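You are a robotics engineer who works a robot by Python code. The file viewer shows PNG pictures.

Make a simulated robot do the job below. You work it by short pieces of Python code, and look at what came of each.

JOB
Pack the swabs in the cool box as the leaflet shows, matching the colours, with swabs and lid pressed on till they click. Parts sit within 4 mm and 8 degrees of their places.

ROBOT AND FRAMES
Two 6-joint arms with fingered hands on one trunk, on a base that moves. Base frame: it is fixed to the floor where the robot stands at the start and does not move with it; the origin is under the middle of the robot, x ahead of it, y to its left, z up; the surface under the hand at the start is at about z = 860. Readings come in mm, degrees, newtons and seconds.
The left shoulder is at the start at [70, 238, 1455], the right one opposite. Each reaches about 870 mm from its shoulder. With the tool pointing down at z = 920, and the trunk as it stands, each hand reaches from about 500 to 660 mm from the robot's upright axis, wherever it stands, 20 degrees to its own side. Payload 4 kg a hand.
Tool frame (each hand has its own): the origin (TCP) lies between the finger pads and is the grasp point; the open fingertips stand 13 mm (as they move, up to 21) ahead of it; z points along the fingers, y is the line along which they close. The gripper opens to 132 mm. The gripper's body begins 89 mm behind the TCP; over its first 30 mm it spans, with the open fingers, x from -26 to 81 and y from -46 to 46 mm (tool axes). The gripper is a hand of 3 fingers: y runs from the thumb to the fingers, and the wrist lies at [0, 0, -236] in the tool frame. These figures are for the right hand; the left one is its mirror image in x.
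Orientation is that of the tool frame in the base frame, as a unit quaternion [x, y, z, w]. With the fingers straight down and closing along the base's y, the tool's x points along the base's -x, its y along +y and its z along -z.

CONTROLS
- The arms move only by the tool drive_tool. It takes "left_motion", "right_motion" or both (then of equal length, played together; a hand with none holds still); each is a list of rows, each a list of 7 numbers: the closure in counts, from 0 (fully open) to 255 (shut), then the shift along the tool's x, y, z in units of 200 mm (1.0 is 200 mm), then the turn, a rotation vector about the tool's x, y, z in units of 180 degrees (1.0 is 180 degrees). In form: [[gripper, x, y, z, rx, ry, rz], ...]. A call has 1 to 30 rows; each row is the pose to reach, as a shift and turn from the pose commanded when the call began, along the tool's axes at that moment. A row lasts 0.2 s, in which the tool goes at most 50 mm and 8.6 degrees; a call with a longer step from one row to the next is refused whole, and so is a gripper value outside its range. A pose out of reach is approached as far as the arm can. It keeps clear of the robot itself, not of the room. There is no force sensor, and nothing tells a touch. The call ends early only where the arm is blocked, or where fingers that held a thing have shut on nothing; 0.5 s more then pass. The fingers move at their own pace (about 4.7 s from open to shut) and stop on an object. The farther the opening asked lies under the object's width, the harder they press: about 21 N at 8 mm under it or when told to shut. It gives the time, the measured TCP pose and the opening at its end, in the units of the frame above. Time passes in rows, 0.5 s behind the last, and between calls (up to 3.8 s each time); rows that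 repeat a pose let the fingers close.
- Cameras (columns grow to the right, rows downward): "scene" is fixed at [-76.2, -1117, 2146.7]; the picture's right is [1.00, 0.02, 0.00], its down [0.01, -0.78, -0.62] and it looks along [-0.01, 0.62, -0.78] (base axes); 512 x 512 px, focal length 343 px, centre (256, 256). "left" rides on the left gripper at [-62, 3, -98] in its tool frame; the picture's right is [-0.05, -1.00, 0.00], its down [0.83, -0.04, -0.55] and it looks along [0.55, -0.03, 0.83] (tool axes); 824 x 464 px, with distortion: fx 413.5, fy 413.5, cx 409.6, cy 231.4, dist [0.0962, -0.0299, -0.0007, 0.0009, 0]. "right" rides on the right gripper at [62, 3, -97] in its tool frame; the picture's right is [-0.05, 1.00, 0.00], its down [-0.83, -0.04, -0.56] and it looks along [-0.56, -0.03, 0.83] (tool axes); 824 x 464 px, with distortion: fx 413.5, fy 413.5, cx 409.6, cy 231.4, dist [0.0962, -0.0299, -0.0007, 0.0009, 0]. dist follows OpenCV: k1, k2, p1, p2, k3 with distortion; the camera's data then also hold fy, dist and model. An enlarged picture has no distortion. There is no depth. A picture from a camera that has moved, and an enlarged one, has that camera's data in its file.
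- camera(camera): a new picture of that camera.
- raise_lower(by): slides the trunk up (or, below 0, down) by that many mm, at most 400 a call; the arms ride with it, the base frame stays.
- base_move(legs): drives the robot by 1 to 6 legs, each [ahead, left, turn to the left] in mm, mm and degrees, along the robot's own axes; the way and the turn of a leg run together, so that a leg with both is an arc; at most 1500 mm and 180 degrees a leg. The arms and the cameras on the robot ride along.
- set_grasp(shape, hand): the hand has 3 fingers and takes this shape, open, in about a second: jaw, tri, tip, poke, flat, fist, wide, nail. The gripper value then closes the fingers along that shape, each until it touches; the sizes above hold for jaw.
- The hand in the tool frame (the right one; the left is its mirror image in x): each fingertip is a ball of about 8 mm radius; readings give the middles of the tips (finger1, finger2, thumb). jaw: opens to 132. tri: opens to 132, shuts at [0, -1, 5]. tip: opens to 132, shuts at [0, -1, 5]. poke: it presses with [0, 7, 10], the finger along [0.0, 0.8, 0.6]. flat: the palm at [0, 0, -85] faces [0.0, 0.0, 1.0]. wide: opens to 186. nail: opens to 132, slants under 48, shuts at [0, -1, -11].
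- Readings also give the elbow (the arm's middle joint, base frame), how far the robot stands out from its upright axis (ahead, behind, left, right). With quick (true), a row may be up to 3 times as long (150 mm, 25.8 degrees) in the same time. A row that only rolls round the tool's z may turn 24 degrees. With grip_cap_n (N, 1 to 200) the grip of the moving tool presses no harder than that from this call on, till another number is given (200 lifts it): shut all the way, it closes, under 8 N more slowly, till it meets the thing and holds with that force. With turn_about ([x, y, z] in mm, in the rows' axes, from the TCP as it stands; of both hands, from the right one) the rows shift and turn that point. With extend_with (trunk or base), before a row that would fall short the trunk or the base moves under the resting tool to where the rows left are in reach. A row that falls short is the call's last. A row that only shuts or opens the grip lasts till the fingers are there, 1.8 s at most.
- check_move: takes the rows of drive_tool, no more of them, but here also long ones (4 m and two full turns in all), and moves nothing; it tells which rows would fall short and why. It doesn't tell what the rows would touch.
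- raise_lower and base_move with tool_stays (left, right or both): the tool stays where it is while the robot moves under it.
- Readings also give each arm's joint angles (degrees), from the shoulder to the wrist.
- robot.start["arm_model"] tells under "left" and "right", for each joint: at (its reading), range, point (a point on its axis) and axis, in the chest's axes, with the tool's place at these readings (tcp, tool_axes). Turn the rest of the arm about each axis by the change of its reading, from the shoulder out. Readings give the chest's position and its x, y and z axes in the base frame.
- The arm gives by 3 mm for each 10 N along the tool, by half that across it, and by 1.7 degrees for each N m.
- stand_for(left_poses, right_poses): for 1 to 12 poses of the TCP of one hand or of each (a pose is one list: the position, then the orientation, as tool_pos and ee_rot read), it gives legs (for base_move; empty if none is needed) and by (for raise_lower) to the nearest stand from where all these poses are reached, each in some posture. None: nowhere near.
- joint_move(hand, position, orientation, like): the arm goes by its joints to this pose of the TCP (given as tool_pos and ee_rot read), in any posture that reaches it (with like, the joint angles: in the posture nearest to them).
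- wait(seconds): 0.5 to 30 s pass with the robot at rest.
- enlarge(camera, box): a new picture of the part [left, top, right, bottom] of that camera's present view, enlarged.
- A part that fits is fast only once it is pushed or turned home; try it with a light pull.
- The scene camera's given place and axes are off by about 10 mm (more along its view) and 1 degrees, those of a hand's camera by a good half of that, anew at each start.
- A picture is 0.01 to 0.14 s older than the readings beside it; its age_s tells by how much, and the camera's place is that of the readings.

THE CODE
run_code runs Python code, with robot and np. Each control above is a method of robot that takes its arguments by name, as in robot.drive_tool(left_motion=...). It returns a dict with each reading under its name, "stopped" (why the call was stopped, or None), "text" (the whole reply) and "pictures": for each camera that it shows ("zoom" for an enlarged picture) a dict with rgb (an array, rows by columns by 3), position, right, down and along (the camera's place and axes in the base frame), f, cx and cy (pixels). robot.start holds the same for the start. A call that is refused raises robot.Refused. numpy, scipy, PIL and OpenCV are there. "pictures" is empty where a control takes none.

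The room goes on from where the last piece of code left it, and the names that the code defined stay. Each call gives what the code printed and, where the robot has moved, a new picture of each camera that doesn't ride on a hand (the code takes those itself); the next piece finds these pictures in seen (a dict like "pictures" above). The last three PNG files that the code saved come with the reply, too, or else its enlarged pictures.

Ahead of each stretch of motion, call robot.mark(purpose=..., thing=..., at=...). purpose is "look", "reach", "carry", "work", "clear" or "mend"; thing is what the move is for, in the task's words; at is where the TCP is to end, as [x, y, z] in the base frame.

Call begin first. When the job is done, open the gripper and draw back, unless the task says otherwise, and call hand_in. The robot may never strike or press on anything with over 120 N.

Request:
begin()

```text
The code runs in /workdir/runs/start0.
time_s: 0.0
left_tool_pos: [619.5, 49.3, 985.7]
left_ee_rot: [0.0, 1.0, 0.001, -0.001]
left_width: 131.9
left_shape: jaw
left_fingertips: [[-12.0, 73.9, 4.7], [12.2, 73.5, 5.7], [0.1, -74.9, 4.3]]
left_joint angles: [47.6, -18.5, 0.0, 37.5, -12.4, -86.6, 104.6]
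left_elbow: [314.1, 135.7, 1272.3]
right_tool_pos: [387.4, -303.7, 985.9]
right_ee_rot: [0.0, 1.0, 0.001, -0.002]
right_width: 131.9
right_shape: jaw
right_fingertips: [[12.0, 74.0, 4.8], [-11.7, 74.3, 4.8], [-0.1, -74.7, 4.2]]
right_joint angles: [-3.8, 17.5, 0.0, 114.0, 18.5, -109.0, -82.5]
right_elbow: [79.6, -335.5, 1150.5]
trunk travel left (down, up): [-900.0, 40.0]
robot x, y, heading: [2.7, 3.4, -0.1]
stands out: [707.0, 235.0, 306.0, 397.0]
chest position: [3.3, -0.7, 1455.0]
chest axes: [[1.0, 0.0, -0.0025], [0.0, 1.0, 0.0008], [0.0025, -0.0008, 1.0]]
at 0 s; pictures: scene
```

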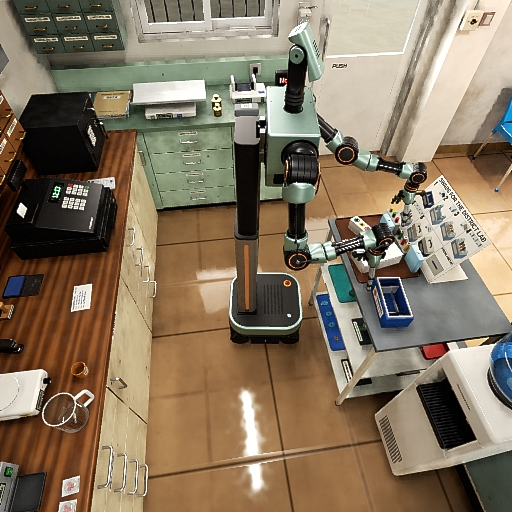

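```python
from PIL import Image
def save(p,name):
    Image.fromarray(p['rgb']).save(name)
r=robot.enlarge(camera='scene',box=[330,170,500,340]); save(r['pictures']['zoom'],'z.png')
print(r['text'])
L=robot.camera(camera='left'); save(L['pictures']['left'],'l.png')
R=robot.camera(camera='right'); save(R['pictures']['right'],'r.png')
print(L['text']);print(R['text'])
print(robot.start.keys()); print(robot.start['arm_model'])
```

```text
3.01 times; it has an f, cx and cy of its own
taken
taken
dict_keys(['stopped', 'text', 'time_s', 'left_tool_pos', 'left_ee_rot', 'left_width', 'left_shape', 'left_fingertips', 'left_joint angles', 'left_elbow', 'right_tool_pos', 'right_ee_rot', 'right_width', 'right_shape', 'right_fingertips', 'right_joint angles', 'right_elbow', 'trunk travel left (down, up)', 'robot x, y, heading', 'stands out', 'chest position', 'chest axes', 'pictures', 'arm_model'])
{'left': {'at': [47.61, -18.47, 0.0, 37.5, -12.38, -86.61, 104.61], 'range': [[-66.0, 170.0], [-23.0, 147.0], [0.0, 0.0], [2.0, 144.0], [-164.0, 164.0], [-115.0, 115.0], [-172.0, 172.0]], 'point': [[66.3, 169.1, 0.5], [66.3, 238.9, 0.4], [133.8, 208.4, -60.9], [311.5, 137.2, -181.8], [405.9, 106.0, -216.5], [613.2, 52.1, -228.3], [613.4, 52.1, -283.3]], 'axis': [[0.0, -1.0, 0.0008], [0.6723, 0.0006, 0.7403], [0.0, 0.0, 0.0], [-0.2345, -0.9483, 0.2138], [-0.9663, 0.2514, 0.0551], [-0.2518, -0.9678, -0.0002], [-0.004, 0.0008, 1.0]], 'slides': [False, False, False, False, False, False, False], 'tcp': [614.1, 51.9, -464.7], 'tool_axes': [[-1.0, -0.0005, -0.004], [-0.0005, 1.0, -0.0008], [0.004, -0.0008, -1.0]]}, 'right': {'at': [-3.79, 17.51, 0.0, 114.04, 18.52, -109.01, -82.55], 'range': [[-66.0, 170.0], [-23.0, 147.0], [0.0, 0.0], [2.0, 144.0], [-164.0, 164.0], [-115.0, 115.0], [-172.0, 172.0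]], 'point': [[66.3, -166.6, 0.7], [66.3, -236.4, 0.8], [60.5, -265.4, -90.7], [76.7, -333.1, -306.1], [181.7, -329.0, -299.6], [382.6, -302.6, -228.9], [382.8, -302.7, -283.9]], 'axis': [[0.0, -1.0, 0.0008], [-0.998, 0.0001, 0.0636], [0.0, 0.0, 0.0], [0.0191, -0.9534, 0.3011], [0.9361, 0.1229, 0.3295], [0.1297, -0.9916, 0.0013], [0.0041, -0.0008, -1.0]], 'slides': [False, False, False, False, False, False, False], 'tcp': [383.5, -302.8, -465.2], 'tool_axes': [[-1.0, 0.0, -0.0041], [0.0, 1.0, -0.0008], [0.0041, -0.0008, -1.0]]}}
at 0 s; pictures: z.png, l.png, r.png
```

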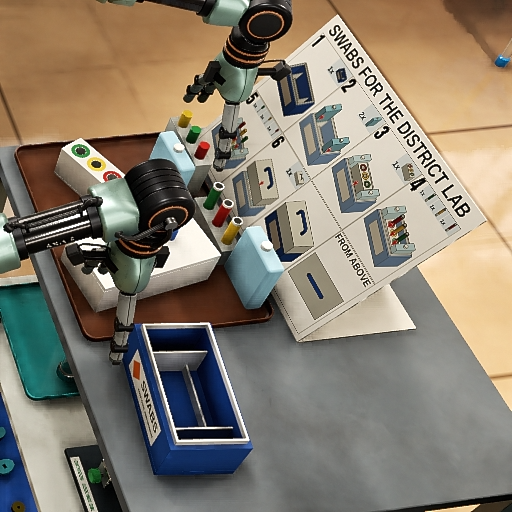

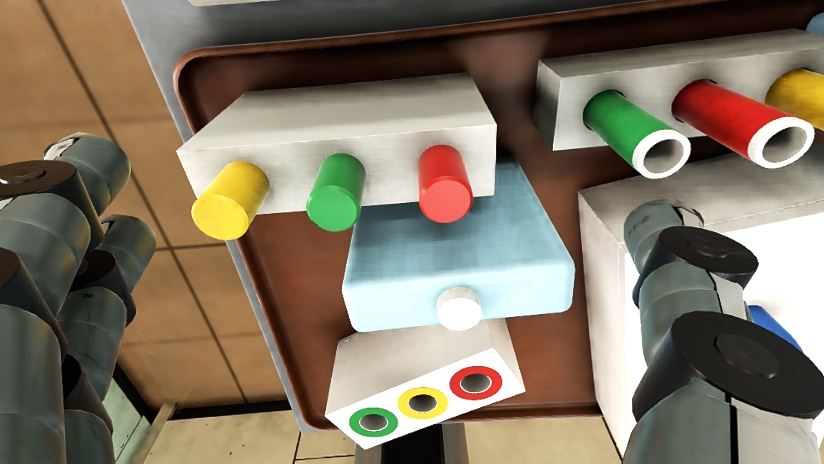

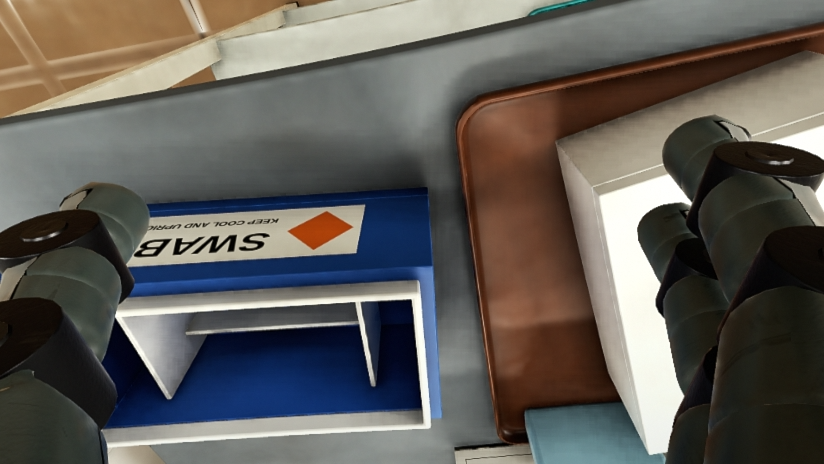

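```python
r=robot.enlarge(camera='scene',box=[405,172,495,262]); save(r['pictures']['zoom'],'z1.png')
print(r['text'], r['pictures']['zoom']['rgb'].shape)
r=robot.enlarge(camera='scene',box=[395,205,480,290]); save(r['pictures']['zoom'],'z2.png')
r=robot.enlarge(camera='scene',box=[340,195,425,280]); save(r['pictures']['zoom'],'z3.png')
print({k:v for k,v in r['pictures']['zoom'].items() if k!='rgb'})
print({k:v for k,v in L['pictures']['left'].items() if k!='rgb'})
print({k:v for k,v in R['pictures']['right'].items() if k!='rgb'})
```

```text
5.69 times; it has an f, cx and cy of its own (512, 512, 3)
{'position': array([  -76.2, -1117. ,  2146.7]), 'right': array([0.9999, 0.0172, 0.    ]), 'down': array([ 0.0134, -0.7811, -0.6242]), 'along': array([-0.0107,  0.6241, -0.7812]), 'f': 2063.7, 'cx': -506.0, 'cy': 367.4, 'age_s': 0.088}
{'position': array([ 680.9,   53.2, 1085.8]), 'right': array([ 0.0536, -0.9985, -0.0013]), 'down': array([-0.8295, -0.0452,  0.5567]), 'along': array([-0.5559, -0.0288, -0.8308]), 'f': 413.5, 'cx': 409.6, 'cy': 231.4, 'fy': 413.5, 'dist': array([ 0.0962, -0.0299, -0.0007,  0.0009,  0.    ]), 'model': 'radial', 'age_s': 0.088}
{'position': array([ 326.3, -300.9, 1083.2]), 'right': array([0.0512, 0.9986, 0.0024]), 'down': array([ 0.831 , -0.044 ,  0.5545]), 'along': array([ 0.5539, -0.0264, -0.8322]), 'f': 413.5, 'cx': 409.6, 'cy': 231.4, 'fy': 413.5, 'dist': array([ 0.0962, -0.0299, -0.0007,  0.0009,  0.    ]), 'model': 'radial', 'age_s': 0.083}
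at 0 s; pictures: z1.png, z2.png, z3.png
```

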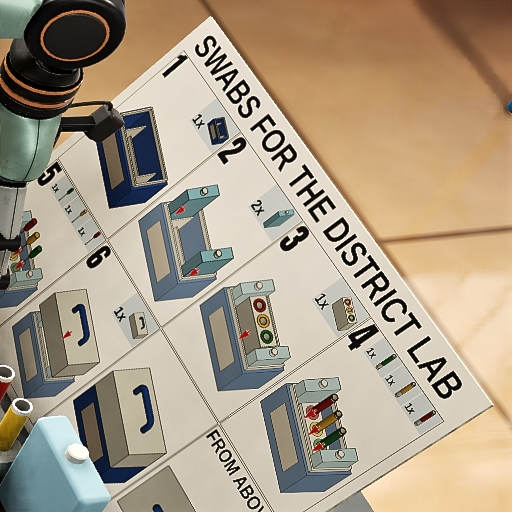

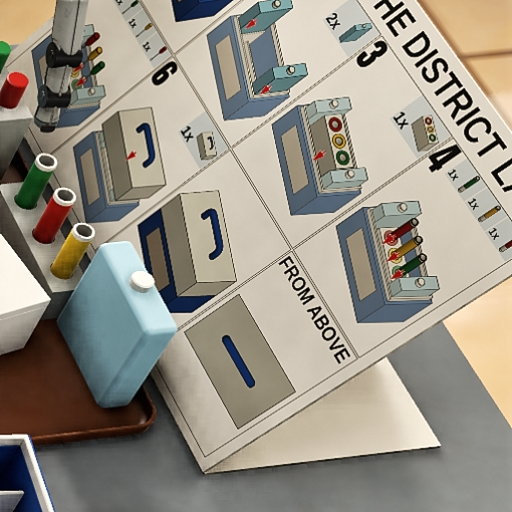

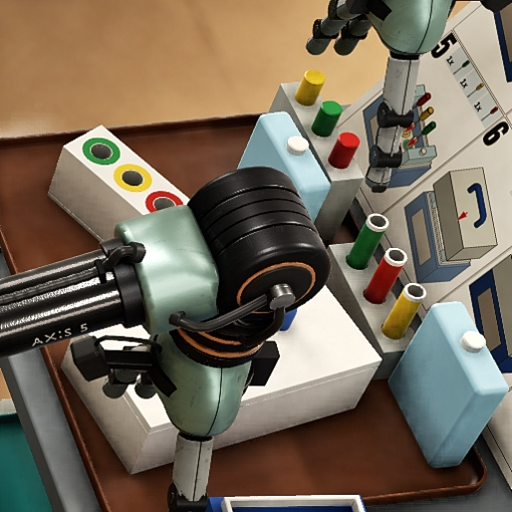

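```python
import cv2
def mosaic(cam,box,step=80,k=6):
    l,t,rr,b=box
    out=np.zeros(((b-t)*k,(rr-l)*k,3),np.uint8)
    for y in range(t,b,step):
        for x in range(l,rr,step):
            z=robot.enlarge(camera=cam,box=[x,y,x+step,y+step])['pictures']['zoom']
            im=cv2.resize(z['rgb'],(step*k,step*k),interpolation=cv2.INTER_AREA)
            h=min(step,b-y)*k; w=min(step,rr-x)*k
            out[(y-t)*k:(y-t)*k+h,(x-l)*k:(x-l)*k+w]=im[:h,:w]
    return out
M=mosaic('scene',[340,170,500,330])
Image.fromarray(M).save('m.png')
src=(np.array([[442.3,175.0],[492.0,243.5],[429.0,283.4],[390,213]])-[340,170])*6
H=cv2.getPerspectiveTransform(src.astype(np.float32),np.float32([[0,0],[1400,0],[1400,1000],[0,1000]]))
Image.fromarray(cv2.warpPerspective(M,H,(1400,1000),flags=cv2.INTER_CUBIC)).save('leaf.png')
```

```text
at 0 s; pictures: m.png, leaf.png
```

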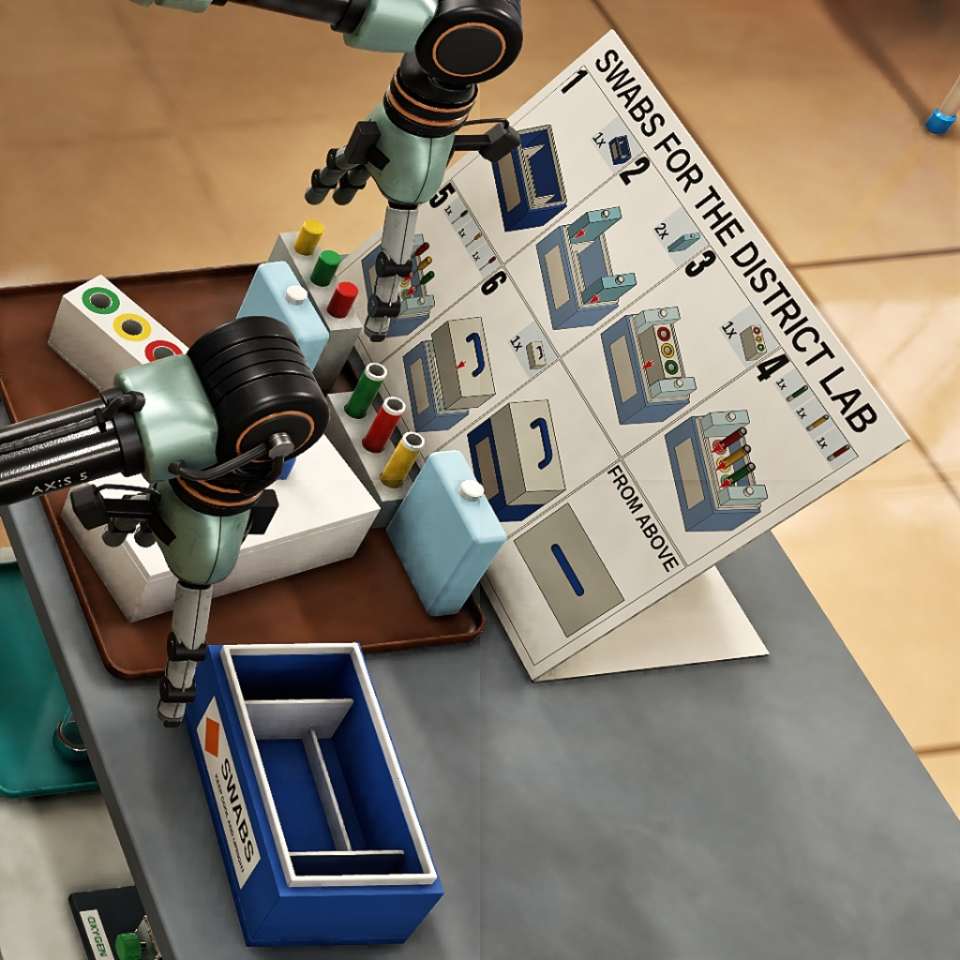

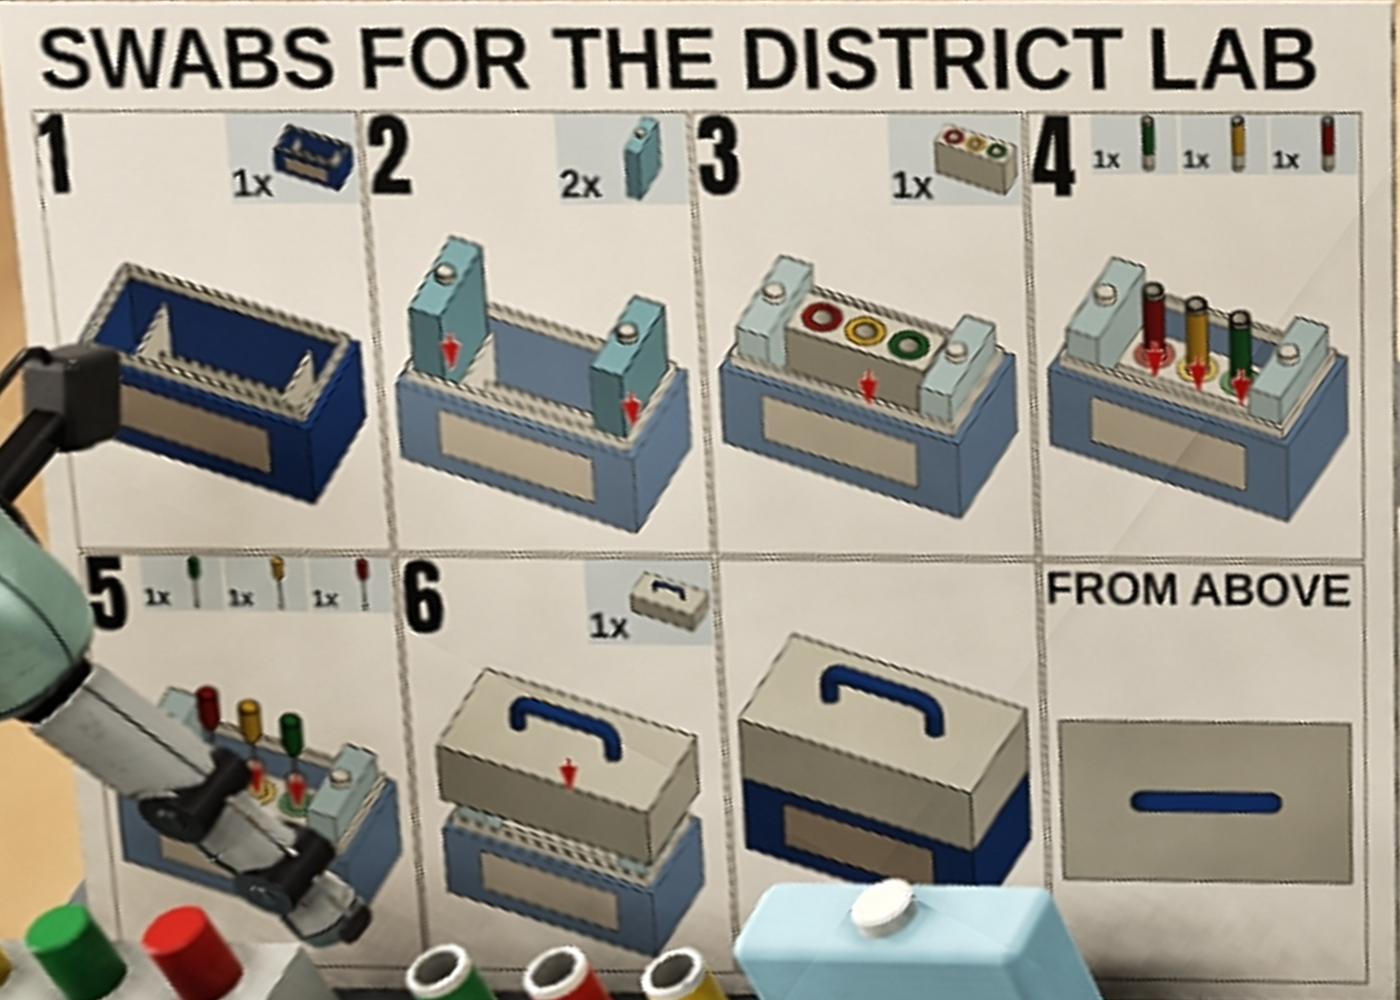

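```python
from scipy.spatial.transform import Rotation as Ro
import pickle, time
print(L.keys())
S=dict(robot.start)
r=robot.enlarge(camera='right',box=[80,160,480,460]); z=r['pictures']['zoom']; save(z,'z1.png'); print(r['text'],z['rgb'].shape,{k:v for k,v in z.items() if k!='rgb'})
r=robot.enlarge(camera='left',box=[160,40,590,340]); z=r['pictures']['zoom']; save(z,'z2.png'); print(r['text'],z['rgb'].shape,{k:v for k,v in z.items() if k!='rgb'})
r=robot.enlarge(camera='left',box=[520,0,824,220]); z=r['pictures']['zoom']; save(z,'z3.png'); print(r['text'],z['rgb'].shape,{k:v for k,v in z.items() if k!='rgb'})
```

```text
dict_keys(['stopped', 'text', 'taken', 'pictures'])
1.57 times; it has an f, cx and cy of its own (460, 824, 3) {'position': array([ 326.3, -300.9, 1083.2]), 'right': array([0.0512, 0.9986, 0.0024]), 'down': array([ 0.831 , -0.044 ,  0.5545]), 'along': array([ 0.5539, -0.0264, -0.8322]), 'f': 647.7, 'cx': 604.0, 'cy': 111.0, 'age_s': 0.083}
1.56 times; it has an f, cx and cy of its own (460, 824, 3) {'position': array([ 680.9,   53.2, 1085.8]), 'right': array([ 0.0536, -0.9985, -0.0013]), 'down': array([-0.8295, -0.0452,  0.5567]), 'along': array([-0.5559, -0.0288, -0.8308]), 'f': 643.6, 'cx': 462.8, 'cy': 291.9, 'age_s': 0.088}
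2.15 times; it has an f, cx and cy of its own (460, 824, 3) {'position': array([ 680.9,   53.2, 1085.8]), 'right': array([ 0.0536, -0.9985, -0.0013]), 'down': array([-0.8295, -0.0452,  0.5567]), 'along': array([-0.5559, -0.0288, -0.8308]), 'f': 890.0, 'cx': -55.4, 'cy': 482.3, 'age_s': 0.088}
at 0 s; pictures: z1.png, z2.png, z3.png
```

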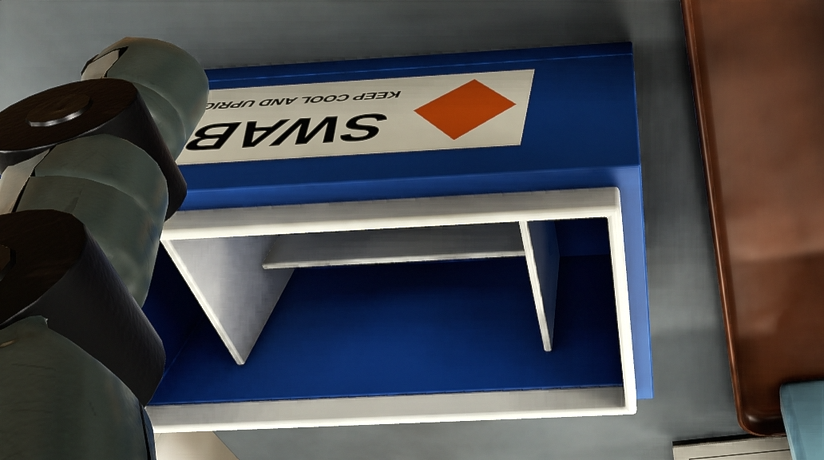

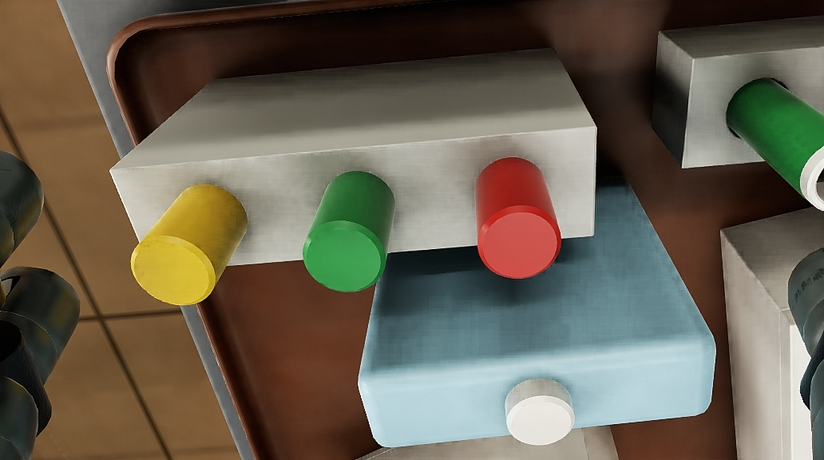

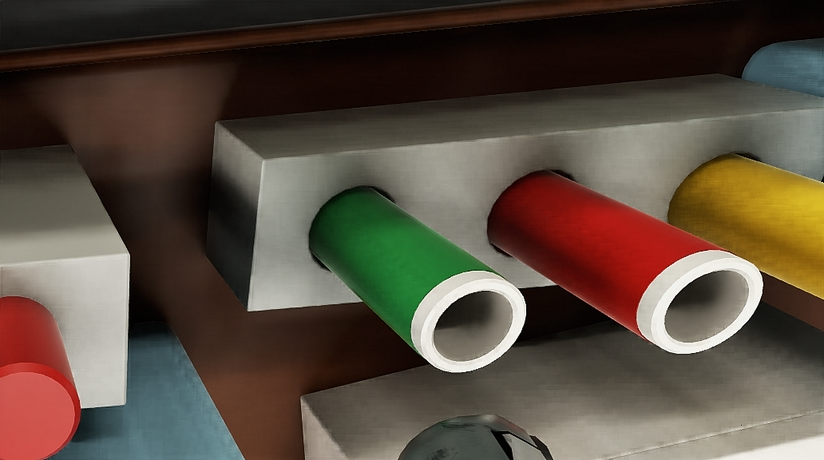

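```python
from PIL import ImageDraw
np.set_printoptions(precision=1,suppress=True,linewidth=160)
V={}
def snap(cam,name,k=3):
    F=413.5*k; W,Hh=824*k,464*k; CX,CY=409.6*k,231.4*k
    out=np.zeros((Hh,W,3),np.uint8)
    tw,th=824/k,460/k
    nx=k+1
    for y in np.linspace(0,464-th,nx):
        for x in np.linspace(0,824-tw,nx):
            z=robot.enlarge(camera=cam,box=[float(x),float(y),float(x+tw),float(y+th)])['pictures']['zoom']
            s=F/z['f']
            # continuous coords: pixel centre at +0.5
            A=np.array([[s,0,CX-0.5+s*(0.5-z['cx'])],[0,s,CY-0.5+s*(0.5-z['cy'])]])
            im=cv2.warpAffine(z['rgb'],A,(W,Hh),flags=cv2.INTER_CUBIC,borderMode=cv2.BORDER_REPLICATE)
            m=cv2.warpAffine(np.ones(z['rgb'].shape[:2],np.uint8),A,(W,Hh),flags=cv2.INTER_NEAREST)>0
            out[m]=im[m]
    V[name]=dict(cam=cam,rgb=out,f=F,cx=CX,cy=CY,pos=np.array(z['position']),R=np.array([z['right'],z['down'],z['along']]).T,
                 tp=np.array(S[cam+'_tool_pos']),tq=np.array(S[cam+'_ee_rot']),tips=np.array(S[cam+'_fingertips']))
    return V[name]
def snap_scene(name,box=(340,170,500,330),k=6):
    l,t,rr,b=box; W,Hh=(rr-l)*k,(b-t)*k
    out=np.zeros((Hh,W,3),np.uint8)
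    f0=robot.start['pictures']['scene']['f']; F=f0*k; CX=(256-l)*k; CY=(256-t)*k
    for y in range(t,b,80):
        for x in range(l,rr,80):
            z=robot.enlarge(camera='scene',box=[x-2,y-2,x+83,y+83])['pictures']['zoom']
            s=F/z['f']
            A=np.array([[s,0,CX-0.5+s*(0.5-z['cx'])],[0,s,CY-0.5+s*(0.5-z['cy'])]])
            im=cv2.warpAffine(z['rgb'],A,(W,Hh),flags=cv2.INTER_CUBIC,borderMode=cv2.BORDER_REPLICATE)
            m=cv2.warpAffine(np.ones(z['rgb'].shape[:2],np.uint8),A,(W,Hh),flags=cv2.INTER_NEAREST)>0
            out[m]=im[m]
    V[name]=dict(cam='scene',rgb=out,f=F,cx=CX,cy=CY,pos=np.array(z['position']),R=np.array([z['right'],z['down'],z['along']]).T)
    return V[name]
CAL={'scene':np.zeros(6),'left':np.zeros(6),'right':np.zeros(6)}  # translation mm, rotvec deg in the camera frame
def campose(v,cal=None):
    c=(cal or CAL)[v['cam']]
    U,_,Wt=np.linalg.svd(v['R']); R0=U@Wt
    return v['pos']+R0@c[:3], R0@Ro.from_rotvec(np.radians(c[3:6])).as_matrix()
def proj(n,P,cal=None):
    v=V[n]; p,Rm=campose(v,cal); q=(np.asarray(P,float)-p)@Rm
    return np.stack([v['cx']+v['f']*q[...,0]/q[...,2],v['cy']+v['f']*q[...,1]/q[...,2]],-1)
def ray(n,uv,cal=None):
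    v=V[n]; p,Rm=campose(v,cal); d=Rm@np.array([(uv[0]-v['cx'])/v['f'],(uv[1]-v['cy'])/v['f'],1]); return p,d/np.linalg.norm(d)
def onz(n,uv,z):
    p,d=ray(n,uv); return p+d*(z-p[2])/d[2]
def tri(obs):
    A=np.zeros((3,3));b=np.zeros(3);rs=[]
    for n,uv in obs:
        p,d=ray(n,uv); Mx=np.eye(3)-np.outer(d,d); A+=Mx;b+=Mx@p;rs.append((p,Mx))
    X=np.linalg.solve(A,b); return X,np.array([np.linalg.norm(Mx@(X-p)) for p,Mx in rs])
def show(n,fn,box=None,W=1200,lines=(),pts=(),gain=1,grid=True):
    v=V[n]; im=v['rgb']
    if gain!=1: im=(255*(im/255.)**(1/gain)).astype(np.uint8)
    if box is None: box=(0,0,im.shape[1],im.shape[0])
    l,t,rr,b=[int(x) for x in box]; s=min(W/(rr-l),1000/(b-t))
    I=Image.fromarray(im).crop((l,t,rr,b)).resize((int(round((rr-l)*s)),int(round((b-t)*s))),Image.LANCZOS)
    d=ImageDraw.Draw(I)
    if grid:
        st=[g for g in (10,20,50,100,200,500) if g*s>=60][0]
        for x in range((l//st+1)*st,rr,st):
            d.line([((x-l)*s,0),((x-l)*s,8)],fill=(255,0,255)); d.text(((x-l)*s+2,8),str(x),fill=(255,0,255))
            for y in range((t//st+1)*st,b,st):
                X,Y=(x-l)*s,(y-t)*s; d.line([(X-2,Y),(X+2,Y)],fill=(255,0,255)); d.line([(X,Y-2),(X,Y+2)],fill=(255,0,255))
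        for y in range((t//st+1)*st,b,st):
            d.line([(0,(y-t)*s),(8,(y-t)*s)],fill=(255,0,255)); d.text((10,(y-t)*s-5),str(y),fill=(255,0,255))
    cols=[(255,0,0),(0,255,0),(255,255,0),(0,255,255),(255,128,0),(255,0,255)]
    for i,grp in enumerate(lines):
        for Ln in grp:
            uv=(proj(n,np.array(Ln))-[l,t])*s-0.5
            d.line([tuple(x) for x in uv],fill=cols[i%6],width=1)
    for P in pts:
        uv=(proj(n,P)-[l,t])*s-0.5; d.line([(uv[0]-6,uv[1]),(uv[0]+6,uv[1])],fill=(0,255,255)); d.line([(uv[0],uv[1]-6),(uv[0],uv[1]+6)],fill=(0,255,255))
    I.save(fn); return s
t0=time.time()
snap('left','L0');snap('right','R0');snap_scene('S0'); print(time.time()-t0, robot.start['pictures']['scene']['f'])
show('L0','a.png',W=1648);show('R0','b.png',W=1648);show('S0','c.png',W=960)
```

```text
30.167652368545532 342.6
at 0 s; pictures: a.png, b.png, c.png
```

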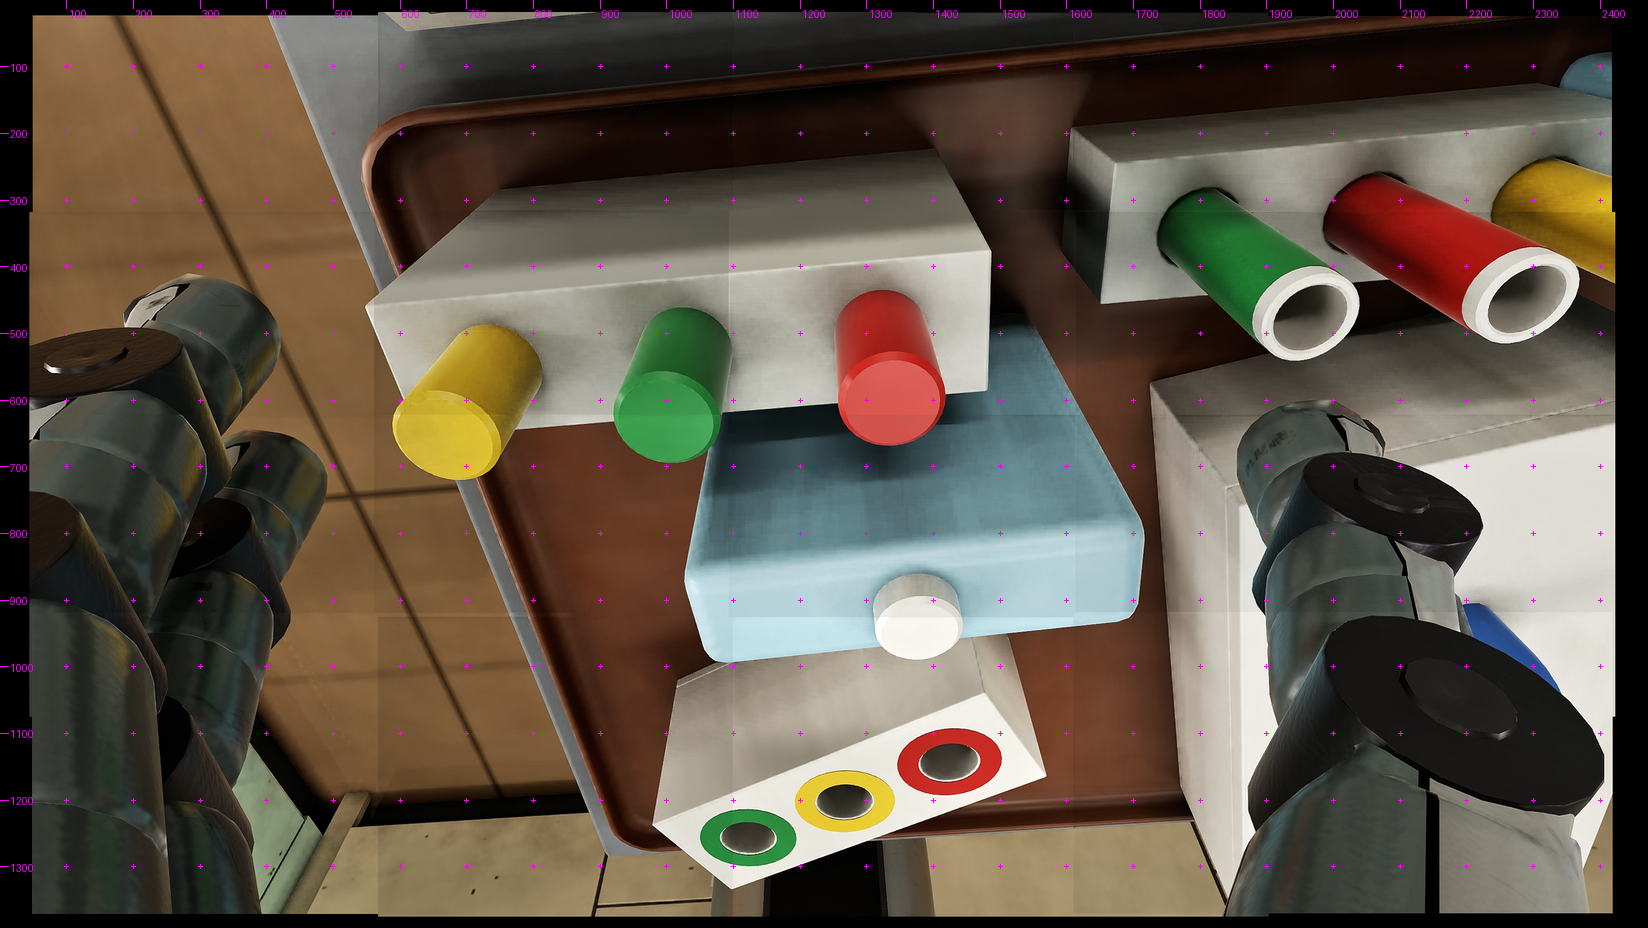

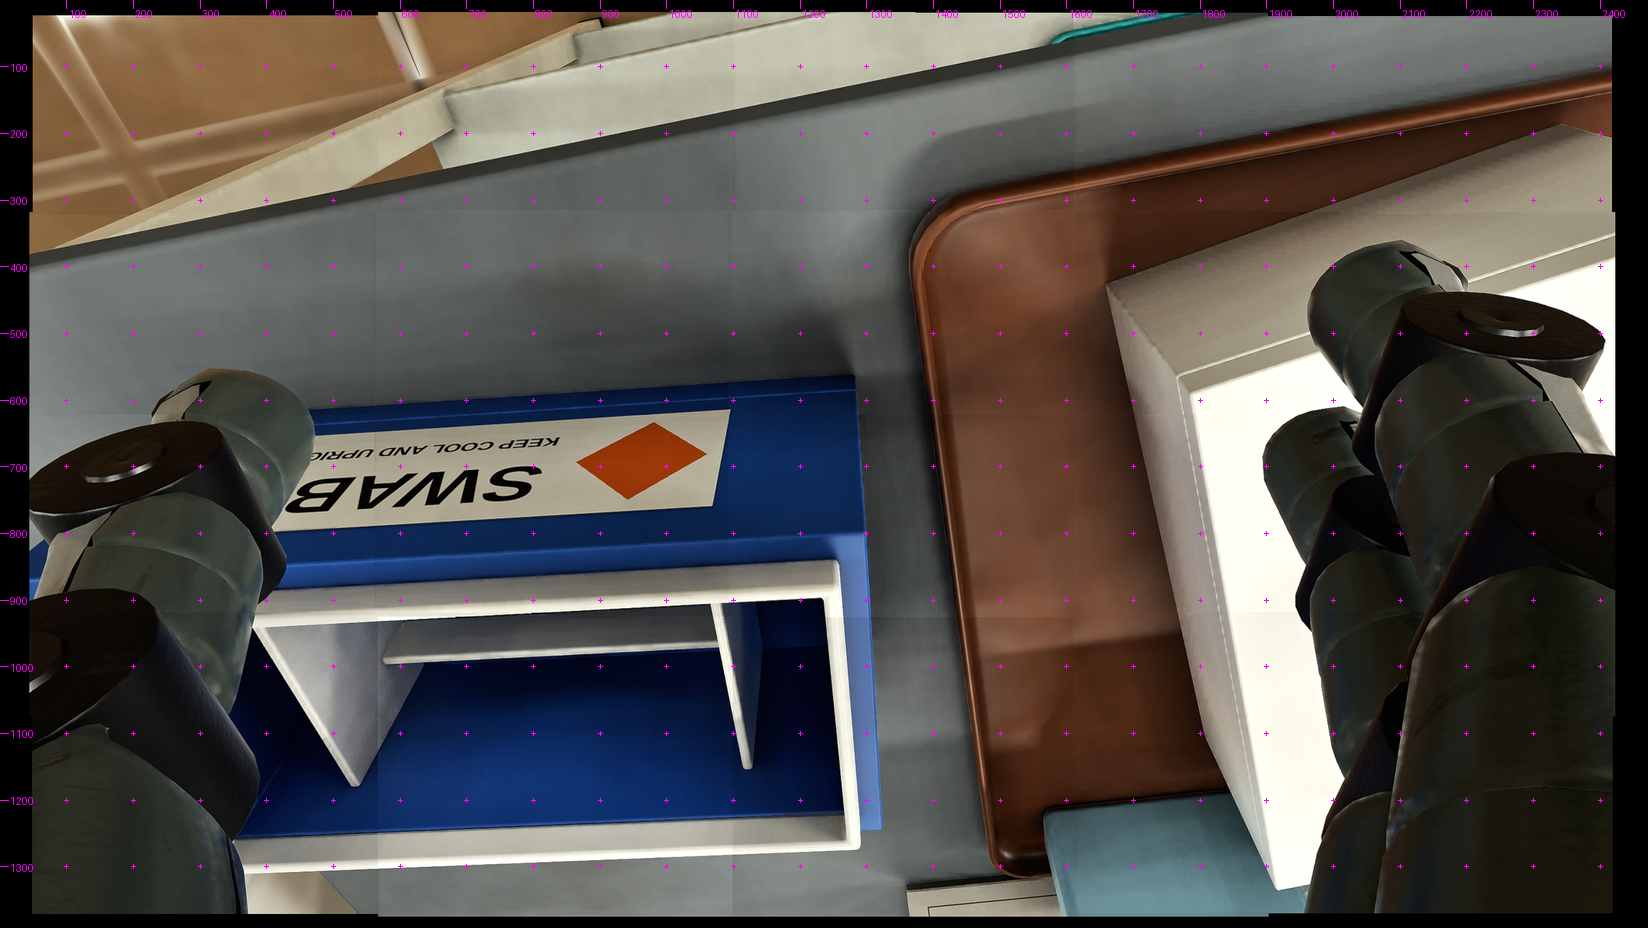

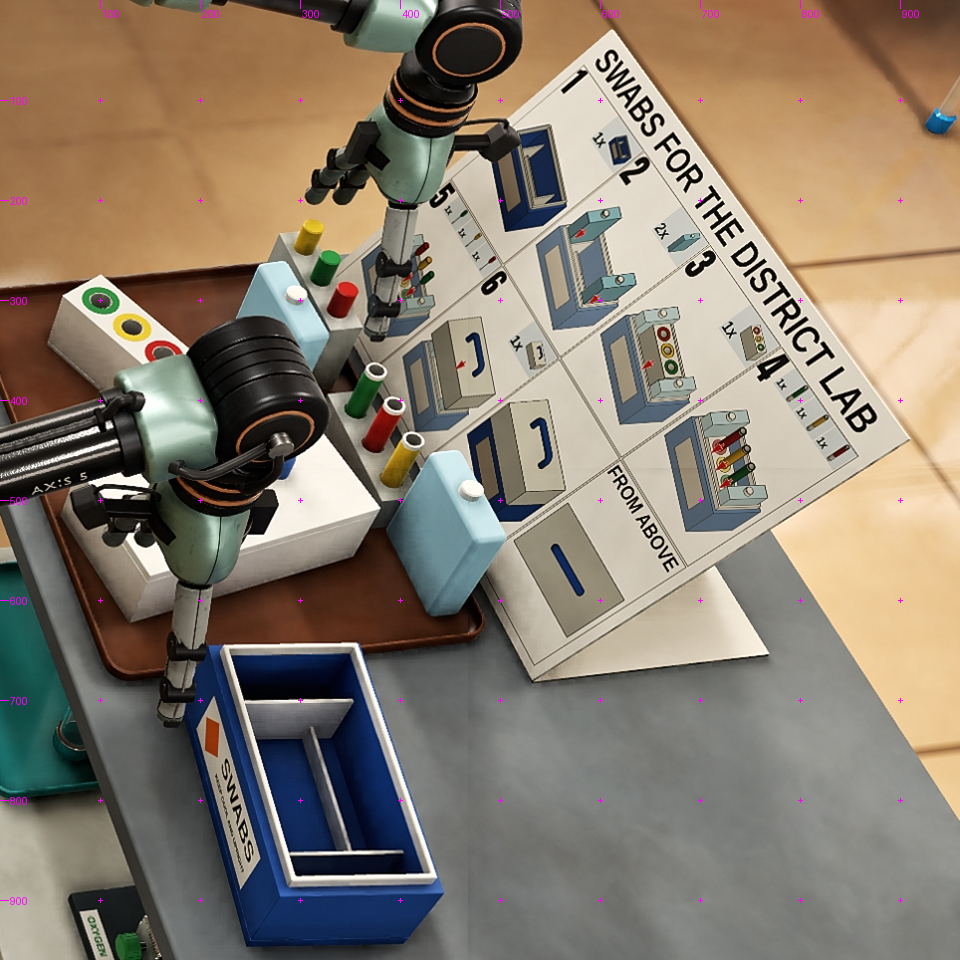

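```python
k=1.5
def T(name,*o):
    X,e=tri(o); print(name,X,e); return X
T('swabY',('L0',(447*k,437*k)),('S0',(313,228)))
T('swabG',('L0',(667*k,419*k)),('S0',(329,259)))
T('swabR',('L0',(891*k,401*k)),('S0',(347,290)))
T('tubeG',('L0',(1309*k,317*k)),('S0',(376,371)))
T('tubeR',('L0',(1526*k,298*k)),('S0',(394,405)))
T('capA',('L0',(918*k,627*k)),('S0',(296,293)))
T('rackG',('L0',(748*k,838*k)),('S0',(101,300)))
T('rackY',('L0',(845*k,801*k)),('S0',(132,327)))
T('box rim nl',('R0',(838*k,586*k)),('S0',(221,645)))
T('box rim fl',('R0',(860*k,849*k)),('S0',(358,643)))
T('lid top',('R0',(1190*k,393*k)),('S0',(148,575)))
T('lid top2',('R0',(1277*k,889*k)),('S0',(380,506)))
T('lid bot',('R0',(1106*k,286*k)),('S0',(131,622)))
for h in ('left','right'):
    Rt=Ro.from_quat(S[h+'_ee_rot']).as_matrix(); P=np.array(S[h+'_tool_pos'])+np.array(S[h+'_fingertips'])@Rt.T
    print(h,proj('S0',P),proj(h[0].upper()+'0',P)/1.5)
show('S0','a.png',box=(150,620,480,960))
show('S0','b.png',box=(30,170,450,430),W=1500)
show('S0','c.png',box=(30,350,560,700),W=1500)
```

```text
swabY [584.7 133.6 955.6] [15.1 15.1]
swabG [590.9  90.4 961.1] [17.9 17.9]
swabR [598.3  50.4 967.9] [19.5 19.5]
tubeG [612.  -20.5 958.2] [19.9 19.9]
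tubeR [617.9 -53.6 959. ] [19.5 19.5]
capA [550.6  39.9 972.5] [18.4 18.4]
rackG [405.8  74.6 928. ] [14.9 14.9]
rackY [427.8  43.4 928.2] [16.1 16.1]
box rim nl [ 404.5 -302.2  996.7] [0.2 0.2]
box rim fl [ 500.3 -296.4  983.2] [6.3 6.3]
lid top [ 343.4 -286.5 1053.6] [0. 0.]
lid top2 [ 554.3 -174.9  968.9] [15.1 15.1]
lid bot [ 362.3 -265.7  975.9] [7.9 7.9]
left [[389.4 232. ]
 [359.3 232.9]
 [422.7 365.9]] [[ 286.4  312.4]
 [ 340.5  457. ]
 [1325.6  438.6]]
right [[153.4 572.9]
 [186.8 573.1]
 [212.6 751.6]] [[1370.4  321.2]
 [1321.5  468. ]
 [ 308.   448.3]]
at 0 s; pictures: a.png, b.png, c.png
```

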